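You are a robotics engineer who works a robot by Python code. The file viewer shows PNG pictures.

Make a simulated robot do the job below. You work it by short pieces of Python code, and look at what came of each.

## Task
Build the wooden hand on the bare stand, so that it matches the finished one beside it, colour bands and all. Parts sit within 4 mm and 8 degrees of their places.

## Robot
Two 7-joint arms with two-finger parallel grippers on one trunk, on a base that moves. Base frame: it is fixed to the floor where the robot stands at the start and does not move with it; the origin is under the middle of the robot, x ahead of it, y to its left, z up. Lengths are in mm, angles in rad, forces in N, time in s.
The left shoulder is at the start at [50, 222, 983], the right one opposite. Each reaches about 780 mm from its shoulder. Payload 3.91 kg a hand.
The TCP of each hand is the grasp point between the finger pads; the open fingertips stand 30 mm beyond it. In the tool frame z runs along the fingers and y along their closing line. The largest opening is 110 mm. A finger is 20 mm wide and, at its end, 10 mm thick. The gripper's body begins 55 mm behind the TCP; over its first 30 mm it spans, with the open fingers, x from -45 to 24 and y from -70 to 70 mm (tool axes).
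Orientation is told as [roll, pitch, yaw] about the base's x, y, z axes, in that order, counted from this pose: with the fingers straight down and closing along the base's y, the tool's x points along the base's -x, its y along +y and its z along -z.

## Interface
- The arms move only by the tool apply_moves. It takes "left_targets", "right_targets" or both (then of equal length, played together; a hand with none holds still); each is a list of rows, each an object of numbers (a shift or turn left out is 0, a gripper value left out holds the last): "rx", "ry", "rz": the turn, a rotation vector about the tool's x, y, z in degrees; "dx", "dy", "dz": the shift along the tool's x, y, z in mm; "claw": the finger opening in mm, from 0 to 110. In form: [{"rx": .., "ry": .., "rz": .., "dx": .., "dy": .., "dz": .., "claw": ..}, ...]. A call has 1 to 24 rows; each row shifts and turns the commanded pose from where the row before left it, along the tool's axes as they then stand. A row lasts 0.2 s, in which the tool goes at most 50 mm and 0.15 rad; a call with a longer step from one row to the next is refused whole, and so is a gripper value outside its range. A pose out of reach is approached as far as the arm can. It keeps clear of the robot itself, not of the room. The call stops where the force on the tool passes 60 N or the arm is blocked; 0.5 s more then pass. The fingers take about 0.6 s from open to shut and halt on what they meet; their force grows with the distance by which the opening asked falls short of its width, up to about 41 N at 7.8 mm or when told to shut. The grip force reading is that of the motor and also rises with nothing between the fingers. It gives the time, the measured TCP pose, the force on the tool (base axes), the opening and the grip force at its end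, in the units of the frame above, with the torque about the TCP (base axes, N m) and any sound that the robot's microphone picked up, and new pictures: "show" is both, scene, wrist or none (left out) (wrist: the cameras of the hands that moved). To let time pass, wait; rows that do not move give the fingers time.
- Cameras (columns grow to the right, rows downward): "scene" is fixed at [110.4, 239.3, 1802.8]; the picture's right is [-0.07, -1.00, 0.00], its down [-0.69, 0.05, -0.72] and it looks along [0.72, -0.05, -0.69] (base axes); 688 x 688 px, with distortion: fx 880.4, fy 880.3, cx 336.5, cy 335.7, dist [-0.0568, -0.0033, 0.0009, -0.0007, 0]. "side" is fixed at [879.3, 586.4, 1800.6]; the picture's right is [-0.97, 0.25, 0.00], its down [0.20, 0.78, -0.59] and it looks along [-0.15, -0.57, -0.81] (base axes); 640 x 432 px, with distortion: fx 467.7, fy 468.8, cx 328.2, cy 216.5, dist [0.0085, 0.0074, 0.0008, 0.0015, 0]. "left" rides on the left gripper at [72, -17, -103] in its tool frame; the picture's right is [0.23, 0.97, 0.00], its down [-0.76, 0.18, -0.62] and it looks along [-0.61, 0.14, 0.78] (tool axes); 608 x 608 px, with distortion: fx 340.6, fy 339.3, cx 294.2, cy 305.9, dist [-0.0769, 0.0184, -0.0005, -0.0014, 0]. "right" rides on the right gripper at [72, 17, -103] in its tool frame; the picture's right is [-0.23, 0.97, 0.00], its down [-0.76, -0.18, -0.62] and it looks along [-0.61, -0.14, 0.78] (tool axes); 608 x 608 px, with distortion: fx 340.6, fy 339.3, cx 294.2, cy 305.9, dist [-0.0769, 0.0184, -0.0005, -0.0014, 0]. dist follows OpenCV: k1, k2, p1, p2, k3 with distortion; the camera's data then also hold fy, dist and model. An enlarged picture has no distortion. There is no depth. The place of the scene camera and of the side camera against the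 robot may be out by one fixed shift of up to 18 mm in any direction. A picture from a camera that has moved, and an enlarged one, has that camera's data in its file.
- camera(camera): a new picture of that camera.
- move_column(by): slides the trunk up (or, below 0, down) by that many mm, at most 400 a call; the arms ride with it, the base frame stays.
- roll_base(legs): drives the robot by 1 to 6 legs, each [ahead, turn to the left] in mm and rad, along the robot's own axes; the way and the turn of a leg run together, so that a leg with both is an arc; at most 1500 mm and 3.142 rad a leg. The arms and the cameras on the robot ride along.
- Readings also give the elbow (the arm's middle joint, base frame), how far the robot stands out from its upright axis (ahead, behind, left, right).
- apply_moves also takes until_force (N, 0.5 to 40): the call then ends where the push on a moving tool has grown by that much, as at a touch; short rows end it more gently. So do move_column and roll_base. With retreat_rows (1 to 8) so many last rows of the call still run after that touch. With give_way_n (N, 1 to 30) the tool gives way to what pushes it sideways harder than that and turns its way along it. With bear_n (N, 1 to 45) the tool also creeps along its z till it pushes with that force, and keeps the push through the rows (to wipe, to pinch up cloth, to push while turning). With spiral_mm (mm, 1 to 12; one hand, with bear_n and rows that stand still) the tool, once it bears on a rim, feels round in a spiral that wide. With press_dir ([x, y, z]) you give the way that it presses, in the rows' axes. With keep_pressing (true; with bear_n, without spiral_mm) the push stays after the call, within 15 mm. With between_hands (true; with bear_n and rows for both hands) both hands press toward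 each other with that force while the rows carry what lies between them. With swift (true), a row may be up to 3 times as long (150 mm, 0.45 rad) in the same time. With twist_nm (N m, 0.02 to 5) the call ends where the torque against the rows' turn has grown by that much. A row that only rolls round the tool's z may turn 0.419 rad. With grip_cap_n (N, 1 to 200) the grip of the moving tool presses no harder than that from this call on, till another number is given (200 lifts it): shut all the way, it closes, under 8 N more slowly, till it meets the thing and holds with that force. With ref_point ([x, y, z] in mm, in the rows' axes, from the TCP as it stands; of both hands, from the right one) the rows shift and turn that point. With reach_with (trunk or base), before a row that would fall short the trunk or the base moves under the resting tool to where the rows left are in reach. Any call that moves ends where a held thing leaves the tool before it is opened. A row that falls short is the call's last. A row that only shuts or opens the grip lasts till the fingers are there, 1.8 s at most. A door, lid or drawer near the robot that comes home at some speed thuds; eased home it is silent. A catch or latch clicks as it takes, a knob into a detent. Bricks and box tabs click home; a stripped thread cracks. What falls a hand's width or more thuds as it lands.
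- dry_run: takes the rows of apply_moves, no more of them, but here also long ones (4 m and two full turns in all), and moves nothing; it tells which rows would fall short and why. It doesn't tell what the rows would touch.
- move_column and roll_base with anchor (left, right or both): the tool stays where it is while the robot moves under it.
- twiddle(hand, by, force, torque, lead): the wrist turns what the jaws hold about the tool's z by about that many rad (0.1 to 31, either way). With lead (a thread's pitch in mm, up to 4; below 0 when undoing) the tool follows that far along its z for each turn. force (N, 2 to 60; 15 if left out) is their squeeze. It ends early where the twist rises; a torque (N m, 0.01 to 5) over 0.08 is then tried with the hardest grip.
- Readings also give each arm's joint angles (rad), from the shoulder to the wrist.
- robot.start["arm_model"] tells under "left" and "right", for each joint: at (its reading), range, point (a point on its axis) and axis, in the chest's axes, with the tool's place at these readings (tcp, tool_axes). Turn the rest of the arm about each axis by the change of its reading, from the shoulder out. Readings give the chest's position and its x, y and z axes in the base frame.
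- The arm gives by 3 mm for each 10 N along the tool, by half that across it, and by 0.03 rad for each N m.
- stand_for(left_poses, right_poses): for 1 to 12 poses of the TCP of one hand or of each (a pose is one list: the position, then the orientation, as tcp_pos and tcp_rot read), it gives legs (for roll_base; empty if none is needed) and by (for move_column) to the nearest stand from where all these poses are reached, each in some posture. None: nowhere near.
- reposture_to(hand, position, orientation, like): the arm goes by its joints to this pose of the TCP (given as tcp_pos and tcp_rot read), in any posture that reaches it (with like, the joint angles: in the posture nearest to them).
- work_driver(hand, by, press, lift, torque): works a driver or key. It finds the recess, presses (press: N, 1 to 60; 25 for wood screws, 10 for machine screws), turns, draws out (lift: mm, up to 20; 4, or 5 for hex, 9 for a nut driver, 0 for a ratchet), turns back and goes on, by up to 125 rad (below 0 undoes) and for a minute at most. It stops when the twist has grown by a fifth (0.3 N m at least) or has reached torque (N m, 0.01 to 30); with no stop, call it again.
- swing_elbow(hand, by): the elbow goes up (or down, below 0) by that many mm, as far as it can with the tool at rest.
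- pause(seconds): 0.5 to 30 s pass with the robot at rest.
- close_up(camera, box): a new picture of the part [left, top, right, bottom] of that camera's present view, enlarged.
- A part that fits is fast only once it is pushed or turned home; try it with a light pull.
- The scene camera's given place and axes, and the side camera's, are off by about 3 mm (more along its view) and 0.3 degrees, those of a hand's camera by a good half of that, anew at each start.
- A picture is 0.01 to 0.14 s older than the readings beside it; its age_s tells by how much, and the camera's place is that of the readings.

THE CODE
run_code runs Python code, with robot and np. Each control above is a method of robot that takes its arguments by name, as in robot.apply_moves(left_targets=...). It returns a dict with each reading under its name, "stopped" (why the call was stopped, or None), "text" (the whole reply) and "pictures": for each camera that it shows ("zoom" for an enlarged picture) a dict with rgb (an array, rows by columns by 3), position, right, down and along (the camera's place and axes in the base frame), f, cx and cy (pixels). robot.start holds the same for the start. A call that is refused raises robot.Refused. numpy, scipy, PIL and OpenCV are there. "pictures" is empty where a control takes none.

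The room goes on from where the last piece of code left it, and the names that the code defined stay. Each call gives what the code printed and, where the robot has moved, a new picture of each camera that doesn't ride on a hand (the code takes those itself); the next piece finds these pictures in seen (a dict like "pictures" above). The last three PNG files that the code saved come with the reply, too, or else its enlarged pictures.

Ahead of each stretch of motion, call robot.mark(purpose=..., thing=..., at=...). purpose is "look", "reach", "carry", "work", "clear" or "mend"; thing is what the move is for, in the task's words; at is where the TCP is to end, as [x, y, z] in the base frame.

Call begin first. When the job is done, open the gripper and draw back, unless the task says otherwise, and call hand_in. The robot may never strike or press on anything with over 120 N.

Request:
begin()

```text
The code runs in /workdir/runs/start0.
time_s: 0.0
left_tcp_pos: [253.3, 118.5, 1080.4]
left_tcp_rot: [0.0, 0.001, 0.0]
left_wrist_force: [0.1, 0.0, 0.4]
left_ft_torque: [-0.02, 0.01, 0.01]
left_grip_width: 110.0
left_grip_force: 0.0
left_joint angles: [2.169, 0.593, -1.143, 1.929, -0.757, 2.011, -1.497]
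left_elbow: [259.9, 373.8, 1135.5]
right_tcp_pos: [322.3, -441.1, 1043.8]
right_tcp_rot: [0.001, 0.0, -0.002]
right_wrist_force: [0.1, -0.4, 0.2]
right_ft_torque: [0.02, 0.0, 0.01]
right_grip_width: 110.0
right_grip_force: 0.1
right_joint angles: [0.126, 2.136, 0.213, 1.63, 2.176, -1.84, 0.171]
right_elbow: [46.6, -470.2, 1147.2]
trunk travel left (down, up): [-225.0, 257.0]
robot x, y, heading: [1.8, -1.8, 0.003]
stands out: [367.0, 293.0, 441.0, 537.0]
chest position: [1.1, 0.1, 982.9]
chest axes: [[1.0, 0.0, 0.0], [0.0, 1.0, 0.0], [0.0, 0.0, 1.0]]
at 0 s; pictures: scene, side
```

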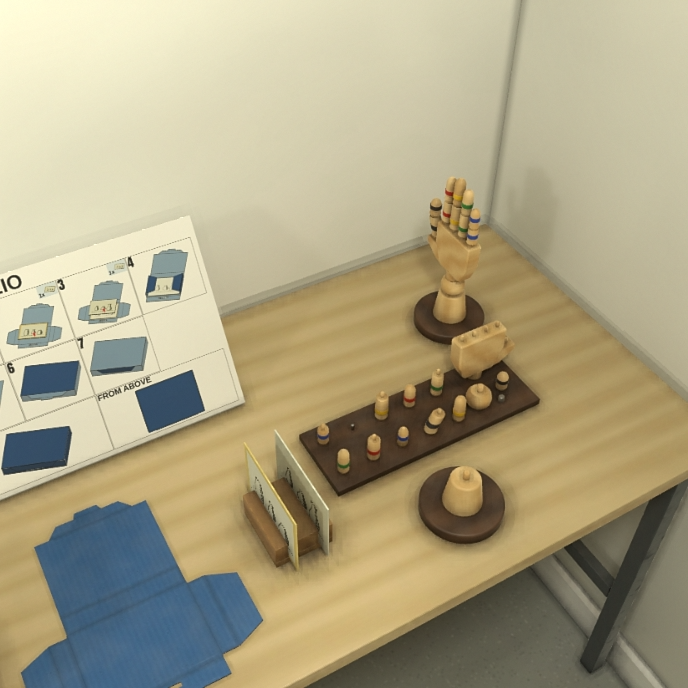

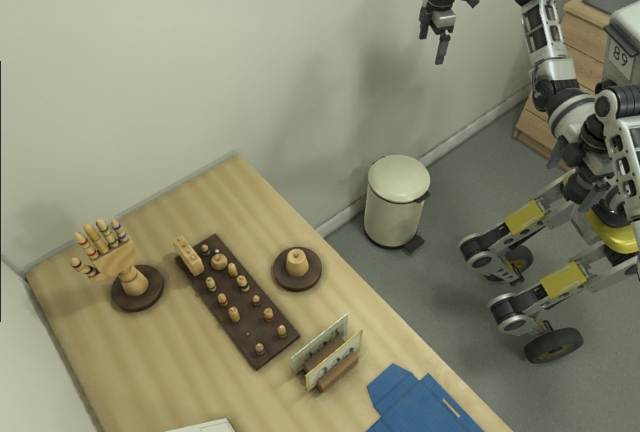

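```python
import numpy as np, cv2
from PIL import Image
print(robot.start.keys())
print(robot.start['arm_model'])
def save(p,name):
    Image.fromarray(p['rgb']).save(name)
Z={}
for name,cam,box in [('s_hand','scene',[385,165,565,345]),('s_tray','scene',[290,300,550,560]),('d_tray','side',[160,220,340,380])]:
    r=robot.close_up(camera=cam,box=box)
    Z[name]=r['pictures']['zoom']
    print({k:v for k,v in Z[name].items() if k!='rgb'}, Z[name]['rgb'].shape)
    save(Z[name],name+'.png')
```

```text
dict_keys(['stopped', 'text', 'time_s', 'left_tcp_pos', 'left_tcp_rot', 'left_wrist_force', 'left_ft_torque', 'left_grip_width', 'left_grip_force', 'left_joint angles', 'left_elbow', 'right_tcp_pos', 'right_tcp_rot', 'right_wrist_force', 'right_ft_torque', 'right_grip_width', 'right_grip_force', 'right_joint angles', 'right_elbow', 'trunk travel left (down, up)', 'robot x, y, heading', 'stands out', 'chest position', 'chest axes', 'pictures', 'arm_model'])
{'left': {'at': [2.1691, 0.59359, -1.14302, 1.92894, -0.75712, 2.00992, -1.49819], 'range': [[-1.15192, 2.96706], [-0.40143, 2.56563], [-2.56563, 2.56563], [0.03491, 2.51327], [-2.86234, 2.86234], [-2.00713, 2.00713], [-3.00197, 3.00197]], 'point': [[50.0, 157.8, 0.0], [50.0, 222.2, 0.0], [111.2, 272.2, 41.7], [257.6, 373.6, 151.6], [265.7, 295.6, 204.0], [253.0, 118.9, 287.4], [253.0, 118.8, 232.4]], 'axis': [[0.0, -1.0, 0.0], [-0.5633, 0.0, 0.8263], [-0.685, -0.5593, -0.467], [0.7042, -0.3439, -0.6211], [0.0651, 0.9025, -0.4258], [0.9974, -0.0718, 0.0004], [-0.0003, 0.0008, 1.0]], 'slides': [False, False, False, False, False, False, False], 'tcp': [253.0, 118.7, 97.4], 'tool_axes': [[-1.0, -0.0008, -0.0003], [-0.0008, 1.0, -0.0008], [0.0003, -0.0008, -1.0]]}, 'right': {'at': [0.12601, 2.13663, 0.21258, 1.63066, 2.17643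, -1.84045, 0.17157], 'range': [[-1.15192, 2.96706], [-0.40143, 2.56563], [-2.56563, 2.56563], [0.03491, 2.51327], [-2.86234, 2.86234], [-2.00713, 2.00713], [-3.00197, 3.00197]], 'point': [[50.0, -157.8, 0.0], [50.0, -222.2, 0.0], [44.0, -297.6, 47.5], [48.9, -471.2, 164.3], [136.2, -472.9, 199.9], [322.2, -440.8, 252.2], [322.2, -440.9, 197.2]], 'axis': [[0.0, -1.0, 0.0], [-0.9921, 0.0, -0.1257], [-0.0674, -0.8441, 0.5319], [-0.3131, 0.524, 0.7921], [0.9497, 0.1634, 0.2673], [0.1695, -0.9855, 0.0003], [0.001, -0.0001, -1.0]], 'slides': [False, False, False, False, False, False, False], 'tcp': [322.4, -440.9, 62.2], 'tool_axes': [[-1.0, 0.0013, -0.001], [0.0013, 1.0, -0.0001], [0.001, -0.0001, -1.0]]}}
{'position': array([ 110.4,  239.3, 1802.8]), 'right': array([-0.0696, -0.9976,  0.    ]), 'down': array([-0.6877,  0.0479, -0.7245]), 'along': array([ 0.7227, -0.0504, -0.6893]), 'f': 3334.8, 'cx': -184.0, 'cy': 652.0, 'age_s': 0.07} (688, 688, 3)
{'position': array([ 110.4,  239.3, 1802.8]), 'right': array([-0.0696, -0.9976,  0.    ]), 'down': array([-0.6877,  0.0479, -0.7245]), 'along': array([ 0.7227, -0.0504, -0.6893]), 'f': 2314.7, 'cx': 122.4, 'cy': 94.2, 'age_s': 0.07} (688, 688, 3)
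{'position': array([ 879.3,  586.4, 1800.6]), 'right': array([-0.969 ,  0.2469,  0.    ]), 'down': array([ 0.1995,  0.7832, -0.5889]), 'along': array([-0.1454, -0.5706, -0.8082]), 'f': 1277.0, 'cx': 533.6, 'cy': -9.5, 'age_s': 0.083} (435, 640, 3)
at 0 s; pictures: s_hand.png, s_tray.png, d_tray.png
```

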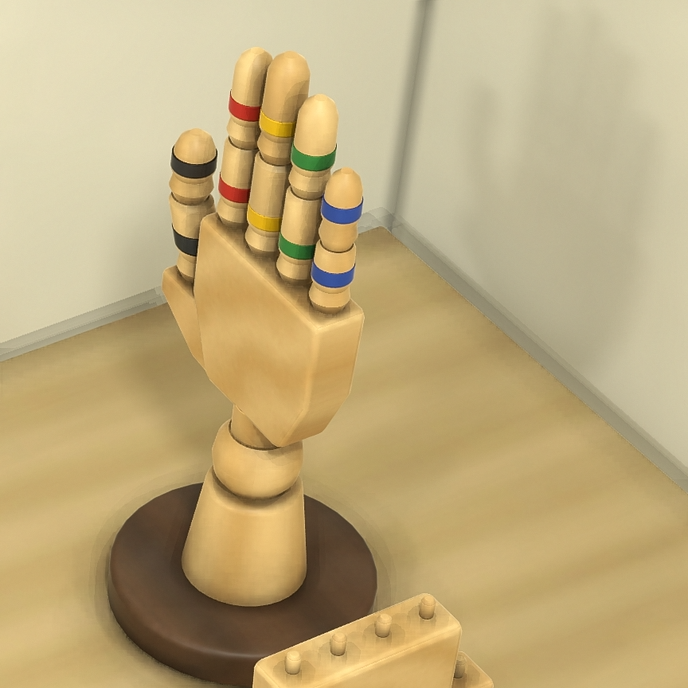

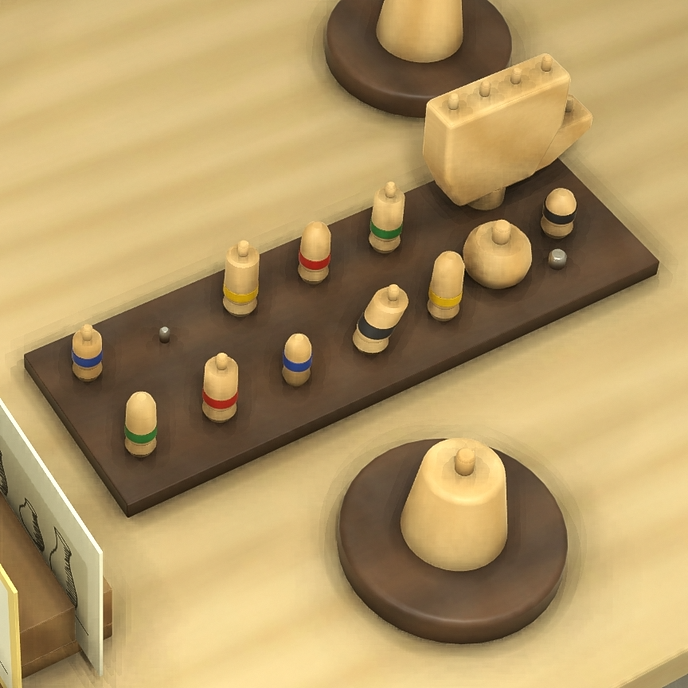

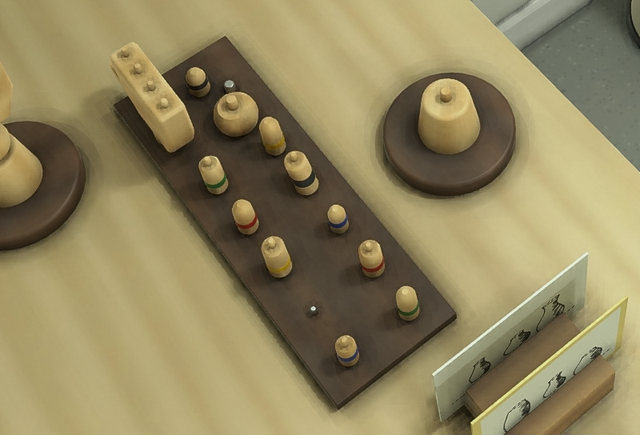

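```python
def zoom(name,cam,box):
    r=robot.close_up(camera=cam,box=box)
    Z[name]=r['pictures']['zoom']
    save(Z[name],name+'.png')
    return Z[name]
zoom('d_hand','side',[60,205,180,325])
zoom('s_hand2','scene',[400,170,510,280])
zoom('s_stand','scene',[405,445,520,560])
```

```text
at 0 s; pictures: d_hand.png, s_hand2.png, s_stand.png
```

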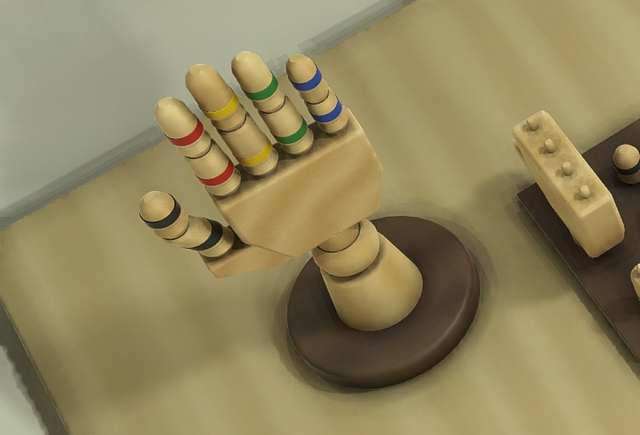

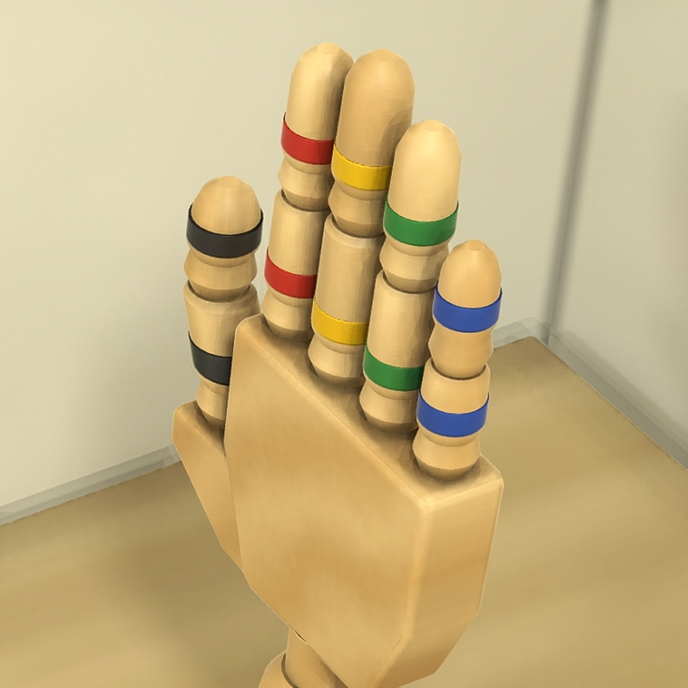

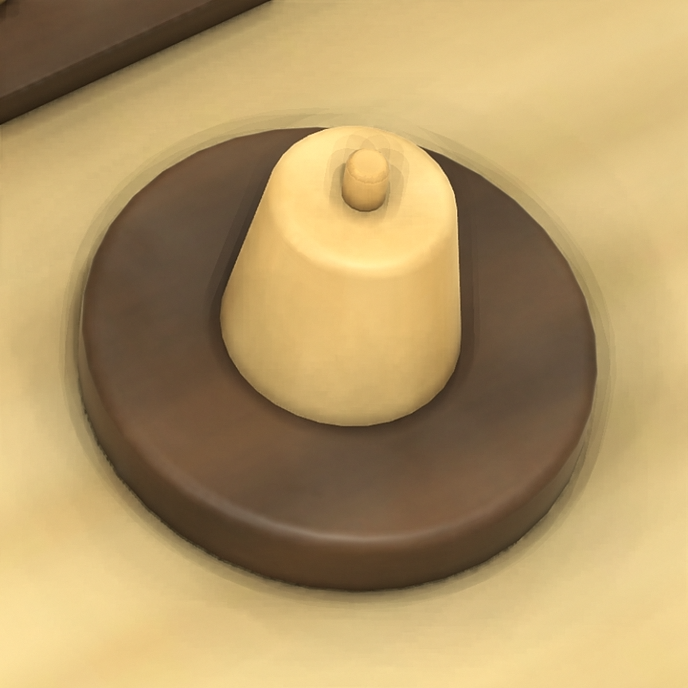

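```python
zoom('s_t1','scene',[420,310,535,425])
zoom('s_t2','scene',[360,355,475,470])
zoom('s_t3','scene',[295,385,410,500])
```

```text
at 0 s; pictures: s_t1.png, s_t2.png, s_t3.png
```

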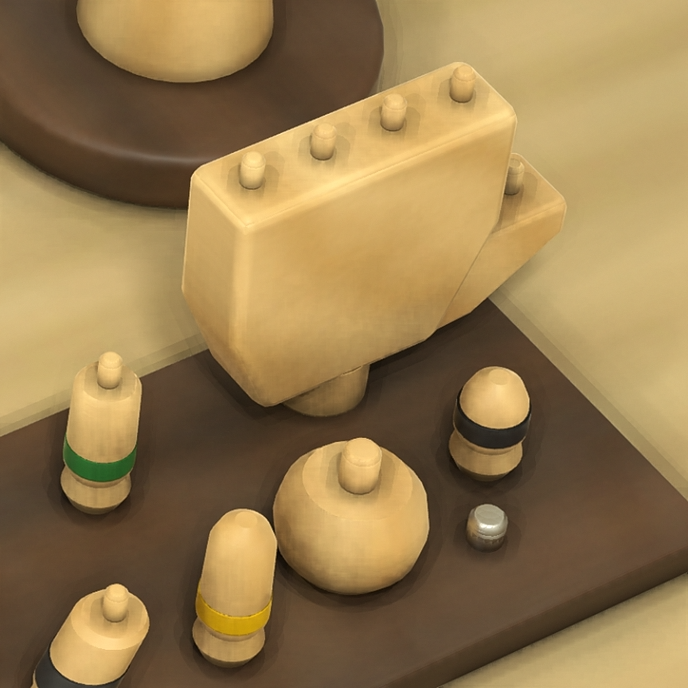

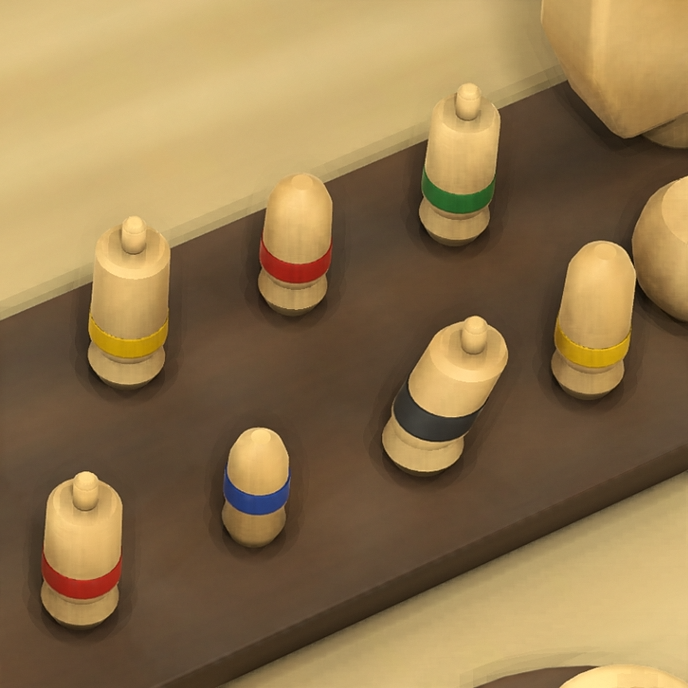

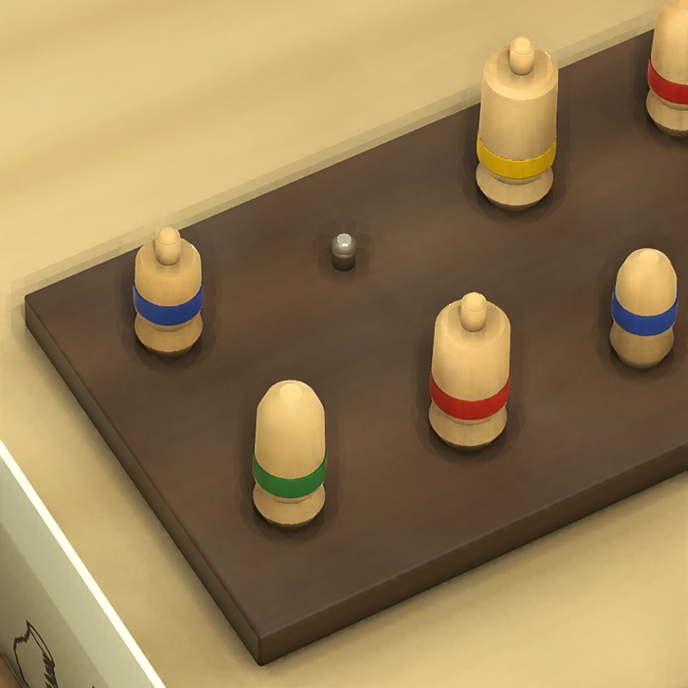

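```python
zoom('d_t1','side',[165,228,272,300])
zoom('d_t2','side',[195,275,302,347])
zoom('d_t3','side',[245,230,352,302])
```

```text
at 0 s; pictures: d_t1.png, d_t2.png, d_t3.png
```

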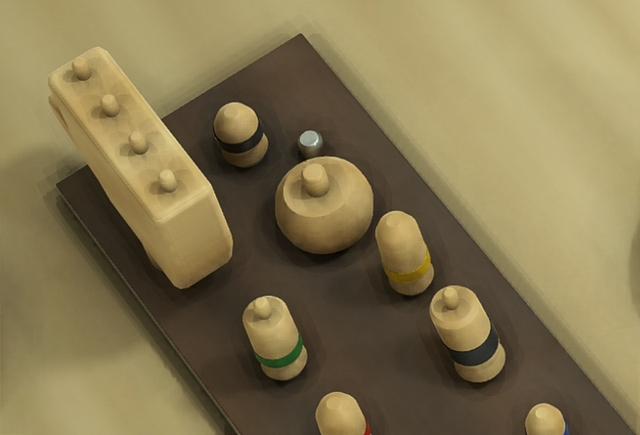

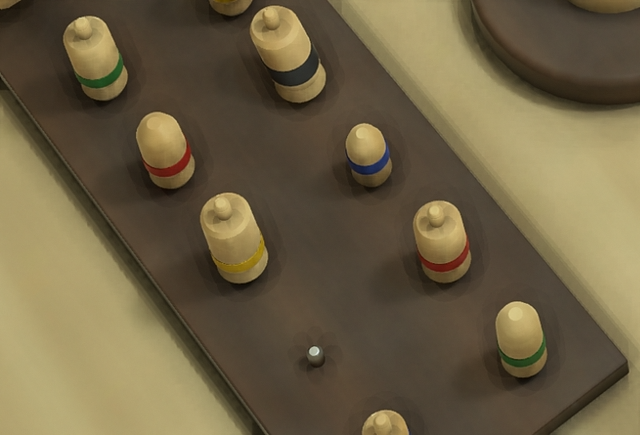

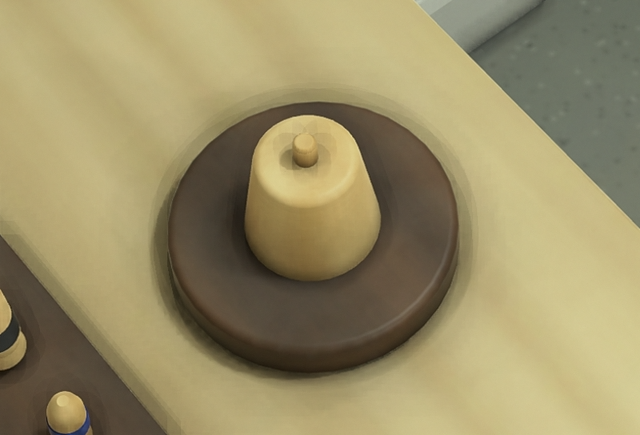

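```python
def ray(p,u,v):
    d=p['along']+p['right']*(u-p['cx'])/p['f']+p['down']*(v-p['cy'])/p.get('fy',p['f'])
    return np.array(p['position'],float), d/np.linalg.norm(d)
def tri(*obs):
    A=np.zeros((3,3));b=np.zeros(3);R=[]
    for n,u,v in obs:
        o,d=ray(Z[n],u,v);M=np.eye(3)-np.outer(d,d);A+=M;b+=M@o;R.append((o,d))
    x=np.linalg.solve(A,b)
    e=[np.linalg.norm(np.cross(x-o,d)) for o,d in R]
    return x,e
def proj(p,X):
    X=np.asarray(X,float)-p['position']
    z=X@p['along']
    return np.array([p['cx']+p['f']*(X@p['right'])/z,p['cy']+p.get('fy',p['f'])*(X@p['down'])/z])
def onz(n,u,v,z):
    o,d=ray(Z[n],u,v);return o+d*(z-o[2])/d[2]
np.set_printoptions(precision=1,suppress=True,linewidth=150)
OBS={
'p1':[('s_t1',253,158),('d_t1',167,175)],
'p2':[('s_t1',324,129),('d_t1',137,137)],
'p3':[('s_t1',394,100),('d_t1',109,99)],
'p4':[('s_t1',463,71),('d_t1',80,63)],
'ball':[('s_t1',361,449),('d_t1',314,172)],
'Kt':[('s_t1',497,377),('d_t1',233,113)],
'bigpin':[('s_t1',488,516),('d_t1',310,139)],
'Gl':[('s_t1',110,358),('d_t1',262,302)],
'Yt':[('s_t1',245,520),('d_t1',396,221)],
'Kl':[('s_t1',116,590),('d_t1',450,292)],
'Rt':[('s_t2',303,182),('d_t2',157,122)],
'Yl':[('s_t2',134,222),('d_t2',221,201)],
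'Bt':[('s_t2',260,436),('d_t2',364,133)],
'Rl':[('s_t2',86,478),('d_t2',435,209)],
'Gt':[('s_t3',291,390),('d_t2',516,313)],
'Bl':[('s_t3',167,233),('d_t2',381,418)],
'pin':[('s_t3',344,240),('d_t2',315,352)],
'stand':[('s_stand',367,160),('d_t3',304,141)],
'trayc1':[('s_t3',260,637),('d_t2',627,360)],
'trayc2':[('s_tray',658,260),('d_t1',302,34)],
'trayc3':[('s_tray',25,355),('d_tray',338,404)],
'mK':[('s_hand2',228,184),('d_hand',150,200)],
'mR':[('s_hand2',328,48),('d_hand',163,104)],
'mY':[('s_hand2',384,56),('d_hand',196,72)],
'mG':[('s_hand2',431,127),('d_hand',242,59)],
'mB':[('s_hand2',474,246),('d_hand',297,61)],
}
P0={}
for k,o in OBS.items():
    x,e=tri(*o);P0[k]=x;print(k,x,np.round(e,1))
```

```text
p1 [1037.8  -12.6  904.8] [0.3 0.3]
p2 [1047.4  -32.3  904.5] [0.4 0.4]
p3 [1056.3  -51.7  904.9] [0.4 0.4]
p4 [1066.   -71.3  904.7] [0.4 0.4]
ball [991.2 -37.7 847.2] [0.6 0.6]
Kt [1021.   -79.3  839.2] [0.4 0.4]
bigpin [994.8 -74.7 815.8] [0.6 0.6]
Gl [1015.4   22.9  859.2] [0.5 0.5]
Yt [961.9  -2.4 855.5] [0.4 0.4]
Kl [946.2  31.3 850.3] [0.7 0.7]
Rt [994.   67.2 851.3] [0.3 0.3]
Yl [973.5 111.5 862.6] [0.9 0.9]
Bt [919.9  86.7 843. ] [0.4 0.4]
Rl [898.9 130.7 856.4] [0.8 0.8]
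Gt [878.  175.4 852.3] [0.6 0.6]
Bl [931.1 200.7 848.4] [1. 1.]
pin [952.5 156.6 816.9] [0.5 0.5]
stand [811.2  17.9 876.4] [0.9 0.9]
trayc1 [841.4 184.8 808.3] [0.9 0.9]
trayc2 [ 993.2 -134.1  807.8] [0.4 0.4]
trayc3 [946.2 234.9 809.2] [0.6 0.6]
mK [1250.1    1.6 1002.9] [0.2 0.2]
mR [1219.2  -13.4 1063.3] [0.1 0.1]
mY [1199.2  -22.4 1073.4] [0.5 0.5]
mG [1178.9  -30.8 1066.6] [0.4 0.4]
mB [1158.3  -39.3 1046.4] [0.7 0.7]
at 0 s; pictures: none, as the robot has not moved
```

```python
for c in ['scene','side']:
    p=robot.start['pictures'][c]
    print({k:v for k,v in p.items() if k!='rgb'})
def undist(p):
    K=np.array([[p['f'],0,p['cx']],[0,p.get('fy',p['f']),p['cy']],[0,0,1]])
    q=dict(p);q['rgb']=cv2.undistort(p['rgb'],K,np.array(p['dist'],float));q.pop('dist');return q
def udp(p,u,v):
    if 'dist' not in p: return u,v
    K=np.array([[p['f'],0,p['cx']],[0,p.get('fy',p['f']),p['cy']],[0,0,1]])
    r=cv2.undistortPoints(np.array([[[u,v]]],float),K,np.array(p['dist'],float),P=K)
    return r[0,0]
def ray(p,u,v):
    u,v=udp(p,u,v)
    d=p['along']+p['right']*(u-p['cx'])/p['f']+p['down']*(v-p['cy'])/p.get('fy',p['f'])
    return np.array(p['position'],float), d/np.linalg.norm(d)
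Z['S0']=robot.start['pictures']['scene'];Z['D0']=robot.start['pictures']['side']
print('far corner',tri(('S0',487,224),('D0',25,273)))
for n,u,v in [('D0',237,151),('D0',512,432),('D0',25,273),('D0',100,432),('S0',686,470),('S0',290,686),('S0',487,224)]:
    print(n,u,v,onz(n,u,v,796))
print('card tops',tri(('S0',276,432),('D0',292,357)),tri(('S0',328,511),('D0',347,314)),tri(('S0',245,445),('D0',305,375)),tri(('S0',297,524),('D0',362,331)))
print('bin top', [onz('D0',398,178,z) for z in (300,400,450)])
print('wheel',onz('D0',553,347,80),onz('D0',512,262,80))
print('leg',onz('S0',593,668,0), onz('S0',670,510,760))
print('model stand',onz('s_hand',243,575,815),onz('d_hand',383,295,815))
zoom('s_floor','scene',[400,400,688,688])
zoom('d_robot','side',[340,0,640,400])
```

```text
{'position': array([ 110.4,  239.3, 1802.8]), 'right': array([-0.1, -1. ,  0. ]), 'down': array([-0.7,  0. , -0.7]), 'along': array([ 0.7, -0.1, -0.7]), 'f': 880.4, 'cx': 336.5, 'cy': 335.7, 'fy': 880.3, 'dist': array([-0.1, -0. ,  0. , -0. ,  0. ]), 'model': 'radial', 'age_s': 0.07}
{'position': array([ 879.3,  586.4, 1800.6]), 'right': array([-1. ,  0.2,  0. ]), 'down': array([ 0.2,  0.8, -0.6]), 'along': array([-0.1, -0.6, -0.8]), 'f': 467.7, 'cx': 328.2, 'cy': 216.5, 'fy': 468.8, 'dist': array([0., 0., 0., 0., 0.]), 'model': 'radial', 'age_s': 0.083}
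far corner (array([1459.3, -144.6,  793. ]), [np.float64(1.0506774766852103), np.float64(1.0506774766850706)])
D0 237 151 [ 901.2 -421.5  796. ]
D0 512 432 [476.1 477.7 796. ]
D0 25 273 [1456.9 -141.2  796. ]
D0 100 432 [1268.2  276.3  796. ]
S0 686 470 [ 850.5 -318.3  796. ]
S0 290 686 [573.2 261.7 796. ]
S0 487 224 [1456.6 -144.5  796. ]
card tops (array([869.3, 265.7, 909.3]), [np.float64(1.0054609256067861), np.float64(1.0054609256066516)]) (array([741.6, 204.8, 905.8]), [np.float64(1.057811955779084), np.float64(1.0578119557792542)]) (array([852. , 305.8, 907.5]), [np.float64(1.9734292862072156), np.float64(1.973429286207308)]) (array([723.3, 245.4, 906.8]), [np.float64(1.282838876732243), np.float64(1.2828388767323753)])
bin top [array([ 274.5, -594.7,  300. ]), array([ 314.8, -516. ,  400. ]), array([ 334.9, -476.7,  450. ])]
wheel [-100.7  168.4   80. ] [-126.2 -205.6   80. ]
leg [ 929.9 -370.4    0. ] [ 808.5 -289.5  760. ]
model stand [1182.1  -24.   815. ] [1186.7  -24.1  815. ]
at 0 s; pictures: s_floor.png, d_robot.png
```

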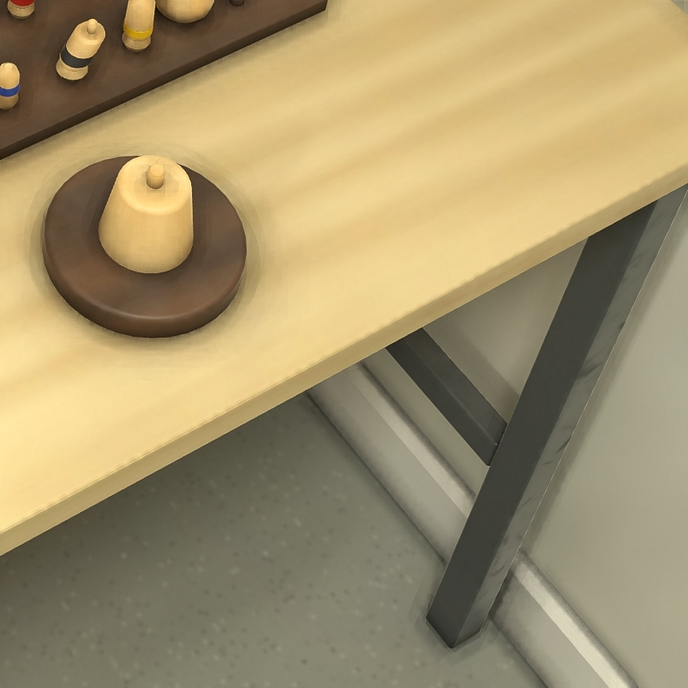

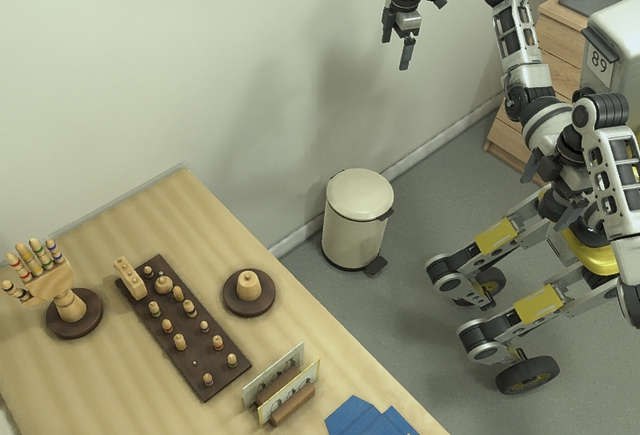

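```python
r=robot.camera(camera='right');Z['R0']=r['pictures']['right'];save(Z['R0'],'R0.png')
np.set_printoptions(precision=3,suppress=True,linewidth=150)
print({k:v for k,v in Z['R0'].items() if k!='rgb'})
zoom('d_grip','side',[395,0,502,72])
r=robot.camera(camera='left');Z['L0']=r['pictures']['left'];save(Z['L0'],'L0.png')
d=np.radians
poses=[[991,-38,850,0,0,d(50)],[811,18,890,0,0,d(23)],[1045,-35,890,0,0,d(-64)],[1045,-35,980,0,0,d(-64)],[931,200,850,0,0,d(23)],[811,18,1120,0,0,d(23)],[880,45,1000,0,0,d(23)],[1021,-79,840,0,0,d(23)],[878,175,850,0,0,d(23)],[780,5,1100,0,0,d(23)]]
r=robot.stand_for(right_poses=poses);print(r['text'])
print('bin bottom',onz('d_robot',350,270,0),'pedal',onz('d_robot',378,266,30))
for z in (300,400,500): print('knees',z,onz('d_robot',440,268,z),onz('d_robot',472,335,z))
```

```text
{'position': array([ 250.4, -422.8, 1148.6]), 'right': array([0.228, 0.974, 0.   ]), 'down': array([ 0.761, -0.179,  0.624]), 'along': array([ 0.607, -0.142, -0.782]), 'f': 340.6, 'cx': 294.2, 'cy': 305.9, 'fy': 339.3, 'dist': array([-0.077,  0.018, -0.001, -0.001,  0.   ]), 'model': 'radial', 'age_s': 0.053}
legs: [[0.0, 0.166], [456.2, 0.0], [0.0, 0.358]]
by: 0.0
bin bottom [ 327.799 -444.796   -0.   ] pedal [ 219.216 -417.621   30.   ]
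knees 300 [ 114.064 -203.573  300.   ] [121.956  54.747 300.   ]
knees 400 [ 165.059 -150.929  400.   ] [172.426  90.176 400.   ]
knees 500 [216.054 -98.285 500.   ] [222.895 125.605 500.   ]
at 0 s; pictures: scene, side, R0.png, d_grip.png, L0.png
```

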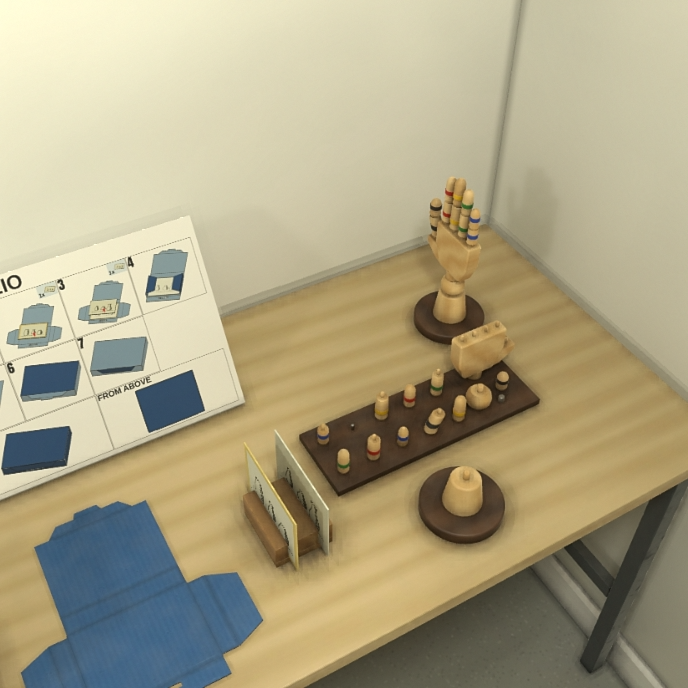

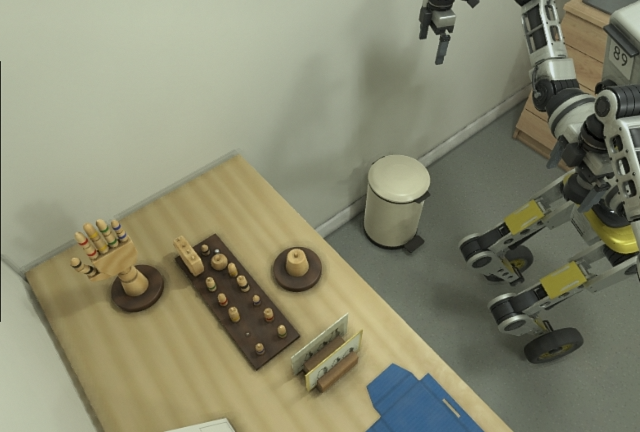

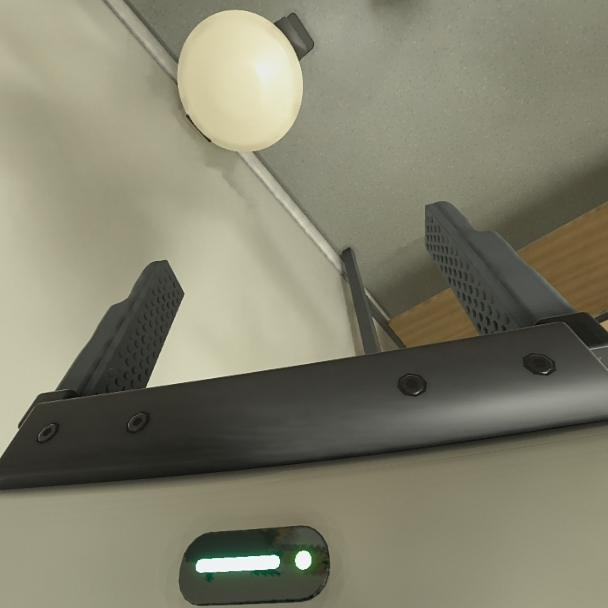

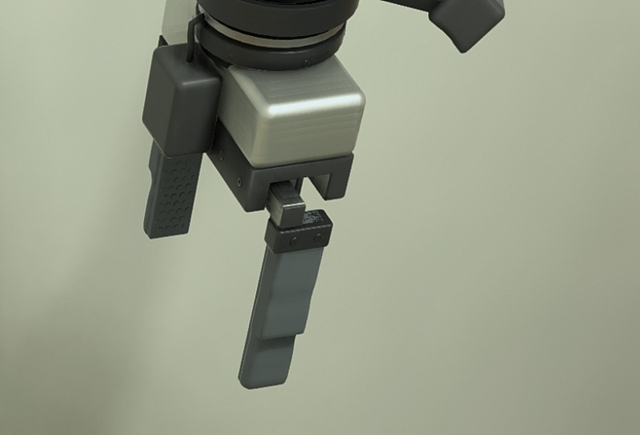

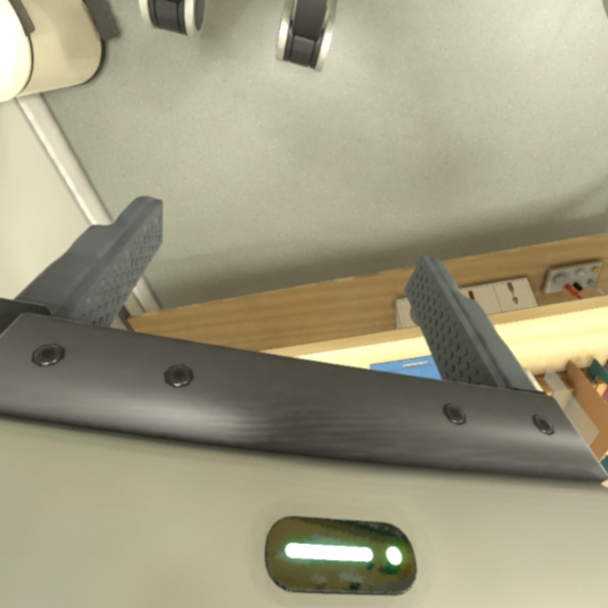

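```python
from scipy.spatial.transform import Rotation as Rot
from scipy.optimize import least_squares
print('shelf corner',tri(('R0',388,320),('L0',128,318)))
print('leg foot',tri(('R0',347,250),('S0',593,668)))
AM=robot.start['arm_model']['right']
def fk(q):
    R=np.eye(3);t=np.zeros(3);pts=[]
    for i in range(7):
        a=np.array(AM['axis'][i]);p=np.array(AM['point'][i]);a=a/np.linalg.norm(a)
        pts.append(R@p+t)
        Ri=Rot.from_rotvec(a*(q[i]-AM['at'][i])).as_matrix()
        t=t+R@(p-Ri@p);R=R@Ri
    return R@np.array(AM['tcp'])+t,R@np.array(AM['tool_axes']).T,np.array(pts)
R_DOWN=np.diag([-1.,1,-1])
def Rof(rpy): return Rot.from_euler('xyz',rpy).as_matrix()@R_DOWN
lo,hi=np.array(AM['range']).T
def ik(p,R,q0):
    def f(q):
        pp,RR,_=fk(q)
        m=np.minimum(q-lo,hi-q)
        return np.r_[pp-p,300*Rot.from_matrix(RR@R.T).as_rotvec(),0.5*(q-q0),8*np.maximum(0,0.35-m)]
    s=least_squares(f,q0,bounds=(lo,hi));q=s.x
    return q,np.linalg.norm(s.fun[:6]),np.minimum(q-lo,hi-q).min()
TH=d(25.5);U=np.array([np.cos(TH),np.sin(TH),0]);V=np.array([-np.sin(TH),np.cos(TH),0])
for (u,v,h) in [(400,-110,0),(400,-110,120),(400,-110,200),(430,-110,120),(370,-110,120)]:
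    print('stand',u,v,h)
    c=u*U+v*V+np.array([0,0,983+h]);Rb=Rot.from_euler('z',TH).as_matrix()
    for ps in poses:
        q,e,m=ik(Rb.T@(np.array(ps[:3])-c),Rb.T@Rof(ps[3:]),np.array(AM['at']))
        el=Rb@fk(q)[2][3]+c
        print('  ',np.round(ps[:3]),round(e,1),round(m,2),np.round(q,2),'elbow u,v,z',round(el@U),round(el@V),round(el[2]))
```

```text
shelf corner (array([1043.377, -286.826,  300.47 ]), [np.float64(3.317178100794545), np.float64(3.3171781007946515)])
leg foot (array([ 931.003, -372.346,  -10.253]), [np.float64(3.3622847633356723), np.float64(3.3622847633357615)])
stand 400 -110 0
   [991 -38 850] 0.0 0.29 [-0.85  2.27  0.67  1.53  2.04 -1.31 -0.04] elbow u,v,z 612 -551 1105
   [811  18 890] 0.0 0.33 [-0.6   2.23  0.8   2.18  2.06 -1.35  1.03] elbow u,v,z 570 -560 1135
   [1045  -35  890] 0.1 0.16 [-0.94  2.4   0.75  1.17  2.13 -1.44  1.77] elbow u,v,z 644 -523 1106
   [1045  -35  980] 0.1 0.11 [-0.89  2.45  0.91  0.99  2.09 -1.7   1.72] elbow u,v,z 645 -510 1123
   [931 200 850] 54.2 0.0 [-1.15  2.57  1.17  1.57  1.92 -1.33  0.94] elbow u,v,z 690 -479 1082
   [ 811   18 1120] 0.1 0.11 [-0.3   2.46  0.95  1.6   2.47 -1.87  0.79] elbow u,v,z 532 -507 1210
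   [ 880   45 1000] 0.0 0.22 [-0.74  2.35  1.14  1.69  2.14 -1.71  0.85] elbow u,v,z 606 -532 1141
   [1021  -79  840] 0.0 0.3 [-0.85  2.27  0.57  1.39  2.1  -1.28  0.26] elbow u,v,z 611 -553 1102
   [878 175 850] 23.6 0.0 [-1.15  2.57  1.21  1.7   1.9  -1.37  1.08] elbow u,v,z 690 -479 1082
   [ 780    5 1100] 0.1 0.18 [-0.21  2.39  0.92  1.78  2.51 -1.82  0.86] elbow u,v,z 509 -524 1203
stand 400 -110 120
   [991 -38 850] 0.1 0.12 [-1.03  2.38  0.47  1.52  2.09 -0.94 -0.06] elbow u,v,z 649 -532 1201
   [811  18 890] 0.0 0.27 [-0.86  2.28  0.64  2.24  1.74 -1.04  1.17] elbow u,v,z 615 -550 1224
   [1045  -35  890] 0.1 0.07 [-1.09  2.45  0.55  1.23  2.22 -1.11  1.75] elbow u,v,z 666 -514 1198
   [1045  -35  980] 0.1 0.16 [-0.96  2.41  0.69  1.2   2.15 -1.35  1.77] elbow u,v,z 647 -523 1221
   [931 200 850] 84.0 0.0 [-1.15  2.57  0.87  1.69  1.89 -0.97  0.96] elbow u,v,z 691 -481 1196
   [ 811   18 1120] 0.0 0.32 [-0.52  2.25  1.04  1.97  2.25 -1.66  0.98] elbow u,v,z 558 -554 1271
   [ 880   45 1000] 0.0 0.26 [-0.84  2.3   0.93  1.9   2.   -1.38  0.91] elbow u,v,z 615 -543 1235
   [1021  -79  840] 0.1 0.09 [-1.07  2.37  0.39  1.37  2.2  -0.93  0.21] elbow u,v,z 650 -535 1193
   [878 175 850] 55.6 0.0 [-1.15  2.57  0.88  1.82  1.83 -0.98  1.1 ] elbow u,v,z 691 -481 1196
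   [ 780    5 1100] 0.0 0.34 [-0.35  2.23  0.87  2.14  2.31 -1.56  1.  ] elbow u,v,z 529 -559 1281
stand 400 -110 200
   [991 -38 850] 8.6 0.0 [-1.15  2.57  0.23  1.47  2.35 -0.63 -0.2 ] elbow u,v,z 688 -490 1268
   [811  18 890] 0.1 0.1 [-1.05  2.41  0.52  2.18  1.52 -0.8   1.3 ] elbow u,v,z 657 -523 1281
   [1045  -35  890] 14.4 0.0 [-1.15  2.57  0.3   1.26  2.44 -0.82  1.65] elbow u,v,z 689 -489 1268
   [1045  -35  980] 0.1 0.08 [-1.07  2.44  0.56  1.23  2.21 -1.13  1.75] elbow u,v,z 664 -516 1281
   [931 200 850] 121.2 0.0 [-1.15  2.57  0.7   1.76  1.85 -0.75  0.98] elbow u,v,z 691 -483 1273
   [ 811   18 1120] 0.0 0.34 [-0.55  2.23  0.85  2.14  2.13 -1.43  1.01] elbow u,v,z 563 -559 1341
   [ 880   45 1000] 0.1 0.2 [-0.91  2.36  0.74  1.94  1.91 -1.13  0.94] elbow u,v,z 634 -531 1307
   [1021  -79  840] 20.5 0.0 [-1.15  2.57  0.1   1.38  2.58 -0.61  0.01] elbow u,v,z 687 -493 1267
   [878 175 850] 95.2 0.0 [-1.15  2.57  0.69  1.87  1.76 -0.75  1.12] elbow u,v,z 691 -484 1273
   [ 780    5 1100] 0.0 0.22 [-0.42  2.22  0.71  2.29  2.14 -1.32  1.05] elbow u,v,z 542 -561 1351
stand 430 -110 120
   [991 -38 850] 0.1 0.2 [-0.95  2.31  0.42  1.67  2.01 -0.92  0.02] elbow u,v,z 659 -546 1208
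   [811  18 890] 0.1 0.16 [-0.82  2.24  0.61  2.36  1.68 -1.04  1.25] elbow u,v,z 632 -559 1223
   [1045  -35  890] 0.1 0.16 [-1.    2.37  0.51  1.41  2.14 -1.07  1.83] elbow u,v,z 675 -532 1208
   [1045  -35  980] 0.0 0.25 [-0.88  2.31  0.67  1.38  2.09 -1.34  1.84] elbow u,v,z 652 -543 1225
   [931 200 850] 68.7 0.0 [-1.15  2.57  0.88  1.75  1.86 -0.98  1.03] elbow u,v,z 721 -481 1196
   [ 811   18 1120] 0.0 0.34 [-0.37  2.23  0.93  2.08  2.32 -1.63  0.99] elbow u,v,z 561 -558 1281
   [ 880   45 1000] 0.0 0.33 [-0.8   2.23  0.94  2.02  1.98 -1.4   0.98] elbow u,v,z 629 -557 1231
   [1021  -79  840] 0.1 0.18 [-0.97  2.3   0.33  1.53  2.12 -0.89  0.28] elbow u,v,z 659 -549 1202
   [878 175 850] 43.3 0.0 [-1.15  2.57  0.89  1.89  1.79 -0.99  1.18] elbow u,v,z 721 -481 1196
   [ 780    5 1100] 0.0 0.28 [-0.19  2.22  0.77  2.23  2.38 -1.53  1.01] elbow u,v,z 530 -560 1289
stand 370 -110 120
   [991 -38 850] 0.1 0.04 [-1.11  2.45  0.52  1.36  2.16 -0.98 -0.14] elbow u,v,z 638 -516 1191
   [811  18 890] 0.1 0.23 [-0.9   2.33  0.67  2.12  1.79 -1.03  1.09] elbow u,v,z 598 -539 1224
   [1045  -35  890] 1.3 0.0 [-1.15  2.57  0.49  1.04  2.37 -1.13  1.63] elbow u,v,z 660 -486 1191
   [1045  -35  980] 0.1 0.06 [-1.06  2.5   0.71  1.    2.21 -1.39  1.68] elbow u,v,z 643 -499 1211
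   [931 200 850] 100.6 0.0 [-1.15  2.57  0.87  1.63  1.91 -0.96  0.9 ] elbow u,v,z 661 -482 1196
   [ 811   18 1120] 0.0 0.28 [-0.63  2.28  1.1   1.87  2.2  -1.68  0.94] elbow u,v,z 549 -546 1266
   [ 880   45 1000] 0.0 0.19 [-0.88  2.37  0.93  1.76  2.02 -1.38  0.83] elbow u,v,z 601 -528 1237
   [1021  -79  840] 0.2 0.0 [-1.15  2.45  0.42  1.2   2.31 -0.97  0.12] elbow u,v,z 642 -516 1182
   [878 175 850] 69.6 0.0 [-1.15  2.57  0.88  1.75  1.86 -0.97  1.02] elbow u,v,z 661 -481 1196
   [ 780    5 1100] 0.0 0.33 [-0.52  2.23  1.    2.04  2.23 -1.6   1.  ] elbow u,v,z 527 -557 1268
at 0 s; pictures: none, as the robot has not moved
```

```python
rng=np.random.default_rng(0)
def ik2(p,R,q0,w=0.2):
    def f(q):
        pp,RR,_=fk(q)
        m=np.minimum(q-lo,hi-q)
        return np.r_[pp-p,300*Rot.from_matrix(RR@R.T).as_rotvec(),w*(q-q0),8*np.maximum(0,0.5-m)]
    s=least_squares(f,np.clip(q0,lo+1e-3,hi-1e-3),bounds=(lo,hi),max_nfev=60);q=s.x
    return q,np.linalg.norm(s.fun[:6]),np.minimum(q-lo,hi-q).min()
u,v,h=420,-110,120
c=u*U+v*V+np.array([0,0,983+h]);Rb=Rot.from_euler('z',TH).as_matrix()
ps=poses[6];sols=[]
for i in range(14):
    q,e,m=ik2(Rb.T@(np.array(ps[:3])-c),Rb.T@Rof(ps[3:]),rng.uniform(lo,hi))
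    if e<1:
        el=Rb@fk(q)[2][3]+c
        print(round(m,2),np.round(q,2),round(el@U),round(el@V),round(el[2]));sols.append(q)
```

```text
0.29 [-0.77  2.28  0.88  1.98 -1.13  1.36 -2.2 ] 622 -548 1242
0.5 [ 2.16  0.94 -1.99  1.98 -1.24  1.51 -2.14] 632 -563 1201
0.28 [-0.77  2.28  0.87  1.98 -1.13  1.36 -2.2 ] 622 -548 1242
0.5 [ 2.16  0.94 -1.99  1.98  1.9  -1.51  1.  ] 632 -563 1201
0.28 [-0.77  2.28  0.88  1.98  2.02 -1.36  0.94] 622 -548 1242
0.5 [ 2.16  0.94 -1.98  1.98  1.9  -1.51  1.  ] 632 -563 1201
at 0 s; pictures: none, as the robot has not moved
```

```python
qn=np.array([2.16,0.94,-1.99,1.98,1.9,-1.51,1.0])
for (u,v,h) in [(400,-110,60),(400,-110,120),(380,-80,120),(400,-80,120)]:
    print('stand',u,v,h)
    c=u*U+v*V+np.array([0,0,983+h])
    for ps in poses:
        q,e,m=ik2(Rb.T@(np.array(ps[:3])-c),Rb.T@Rof(ps[3:]),qn,w=1)
        el=Rb@fk(q)[2][3]+c
        print('  ',np.round(ps[:3]),round(e,1),round(m,2),np.round(q,2),'elbow u,v,z',round(el@U),round(el@V),round(el[2]))
```

```text
stand 400 -110 60
   [991 -38 850] 0.0 0.5 [ 1.91  1.   -2.07  1.55  1.76 -1.37  0.05] elbow u,v,z 618 -574 1093
   [811  18 890] 0.1 0.28 [ 2.12  1.04 -2.05  2.24  1.79 -1.41  1.16] elbow u,v,z 596 -580 1121
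   [1045  -35  890] 0.0 0.5 [ 1.93  0.86 -2.07  1.22  1.87 -1.45  1.85] elbow u,v,z 648 -546 1108
   [1045  -35  980] 0.0 0.39 [ 2.11  0.79 -2.11  1.13  1.96 -1.62  1.8 ] elbow u,v,z 645 -532 1149
   [931 200 850] 0.0 0.6 [ 1.81  0.37 -1.97  1.31  1.87 -1.34  0.91] elbow u,v,z 729 -421 1102
   [ 811   18 1120] 0.1 0.18 [ 2.63  0.84 -1.99  1.81  2.32 -1.83  0.96] elbow u,v,z 560 -542 1224
   [ 880   45 1000] 0.0 0.45 [ 2.35  0.84 -2.08  1.81  2.07 -1.56  0.89] elbow u,v,z 609 -541 1185
   [1021  -79  840] 0.0 0.5 [ 1.87  1.04 -2.07  1.41  1.76 -1.37  0.36] elbow u,v,z 612 -579 1084
   [878 175 850] 0.0 0.58 [ 1.87  0.48 -1.99  1.62  1.83 -1.29  1.1 ] elbow u,v,z 713 -452 1115
   [ 780    5 1100] 0.1 0.19 [ 2.61  0.94 -1.91  1.98  2.33 -1.82  1.08] elbow u,v,z 553 -561 1205
stand 400 -110 120
   [991 -38 850] 0.0 0.5 [ 1.77  0.99 -2.07  1.52  1.7  -1.25  0.06] elbow u,v,z 627 -571 1129
   [811  18 890] 0.1 0.27 [ 1.93  1.04 -2.07  2.24  1.6  -1.32  1.2 ] elbow u,v,z 609 -580 1152
   [1045  -35  890] 0.0 0.5 [ 1.81  0.86 -2.07  1.23  1.83 -1.33  1.86] elbow u,v,z 654 -546 1143
   [1045  -35  980] 0.0 0.49 [ 1.99  0.84 -2.07  1.2   1.89 -1.51  1.84] elbow u,v,z 646 -543 1181
   [931 200 850] 0.0 0.56 [ 1.7   0.35 -2.01  1.28  1.81 -1.23  0.91] elbow u,v,z 735 -416 1131
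   [ 811   18 1120] 0.1 0.31 [ 2.56  0.91 -2.03  1.97  2.23 -1.7   1.01] elbow u,v,z 564 -557 1262
   [ 880   45 1000] 0.0 0.5 [ 2.14  0.9  -1.99  1.9   1.91 -1.5   0.96] elbow u,v,z 623 -554 1203
   [1021  -79  840] 0.0 0.5 [ 1.73  1.01 -2.07  1.37  1.73 -1.24  0.35] elbow u,v,z 621 -576 1121
   [878 175 850] 0.0 0.53 [ 1.75  0.45 -2.03  1.6   1.73 -1.19  1.12] elbow u,v,z 722 -447 1144
   [ 780    5 1100] 0.1 0.32 [ 2.55  1.   -1.98  2.14  2.22 -1.69  1.11] elbow u,v,z 555 -573 1245
stand 380 -80 120
   [991 -38 850] 0.0 0.5 [ 1.75  0.96 -2.07  1.37  1.75 -1.25 -0.08] elbow u,v,z 613 -536 1127
   [811  18 890] 0.0 0.36 [ 1.93  1.1  -2.07  2.16  1.61 -1.34  1.06] elbow u,v,z 574 -560 1146
   [1045  -35  890] 0.0 0.5 [ 1.77  0.81 -2.07  1.03  1.88 -1.35  1.71] elbow u,v,z 646 -505 1137
   [1045  -35  980] 0.0 0.48 [ 1.95  0.79 -2.07  1.    1.91 -1.53  1.7 ] elbow u,v,z 640 -501 1176
   [931 200 850] 0.0 0.56 [ 1.68  0.37 -2.01  1.19  1.82 -1.25  0.8 ] elbow u,v,z 713 -394 1126
   [ 811   18 1120] 0.1 0.28 [ 2.56  0.95 -2.08  1.9   2.18 -1.73  0.89] elbow u,v,z 541 -534 1254
   [ 880   45 1000] 0.0 0.5 [ 2.15  0.92 -2.04  1.8   1.9  -1.51  0.83] elbow u,v,z 597 -529 1201
   [1021  -79  840] 0.0 0.5 [ 1.7   0.96 -2.07  1.19  1.8  -1.25  0.21] elbow u,v,z 614 -537 1118
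   [878 175 850] 0.0 0.53 [ 1.75  0.5  -2.04  1.53  1.75 -1.2   1.  ] elbow u,v,z 697 -430 1141
   [ 780    5 1100] 0.1 0.28 [ 2.56  1.05 -2.04  2.06  2.17 -1.72  0.99] elbow u,v,z 527 -551 1235
stand 400 -80 120
   [991 -38 850] 0.0 0.5 [ 1.77  1.03 -2.07  1.47  1.71 -1.26 -0.03] elbow u,v,z 617 -548 1126
   [811  18 890] 0.1 0.28 [ 1.93  1.15 -2.07  2.24  1.58 -1.35  1.09] elbow u,v,z 582 -567 1143
   [1045  -35  890] 0.0 0.5 [ 1.8   0.89 -2.07  1.16  1.84 -1.34  1.77] elbow u,v,z 649 -522 1140
   [1045  -35  980] 0.0 0.48 [ 1.99  0.87 -2.07  1.14  1.88 -1.52  1.76] elbow u,v,z 642 -518 1177
   [931 200 850] 0.0 0.55 [ 1.71  0.42 -2.02  1.32  1.8  -1.23  0.87] elbow u,v,z 727 -408 1132
   [ 811   18 1120] 0.1 0.26 [ 2.58  1.   -2.05  1.97  2.19 -1.75  0.94] elbow u,v,z 551 -543 1248
   [ 880   45 1000] 0.0 0.5 [ 2.18  0.97 -2.05  1.89  1.9  -1.51  0.87] elbow u,v,z 605 -537 1201
   [1021  -79  840] 0.0 0.5 [ 1.73  1.04 -2.07  1.3   1.75 -1.24  0.26] elbow u,v,z 616 -550 1119
   [878 175 850] 0.0 0.52 [ 1.76  0.54 -2.05  1.63  1.72 -1.19  1.07] elbow u,v,z 712 -439 1145
   [ 780    5 1100] 0.1 0.25 [ 2.57  1.1  -2.    2.13  2.19 -1.75  1.04] elbow u,v,z 540 -558 1226
at 0 s; pictures: none, as the robot has not moved
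```

```python
zoom('d_m1','side',[66,212,140,286])
zoom('s_m2','scene',[400,225,515,340])
zoom('d_m2','side',[80,245,187,317])
# joint-space path of the posture change
q0=np.array(AM['at']);q1=np.array([2.05,1.0,-2.05,1.85,1.8,-1.42,0.6])
c=385*U-90*V+np.array([0,0,1103])
for s in np.linspace(0,1,6):
    p,R,pts=fk(q0+(q1-q0)*s);p=Rb@p+c;el=Rb@pts[3]+c
    print(round(p@U),round(p@V),round(p[2]),np.round((Rb@R)[:,2],2),'elbow',round(el@U),round(el@V),round(el[2]))
```

```text
707 -531 1165 [ 0.  0. -1.] elbow 434 -561 1267
694 -571 1086 [-0.03  0.2  -0.98] elbow 406 -595 1195
722 -541 1007 [-0.1   0.34 -0.94] elbow 429 -609 1128
765 -466 962 [-0.17  0.35 -0.92] elbow 488 -606 1096
797 -392 948 [-0.16  0.23 -0.96] elbow 554 -586 1114
816 -364 953 [ 0.    0.02 -1.  ] elbow 595 -553 1176
at 0 s; pictures: d_m1.png, s_m2.png, d_m2.png
```

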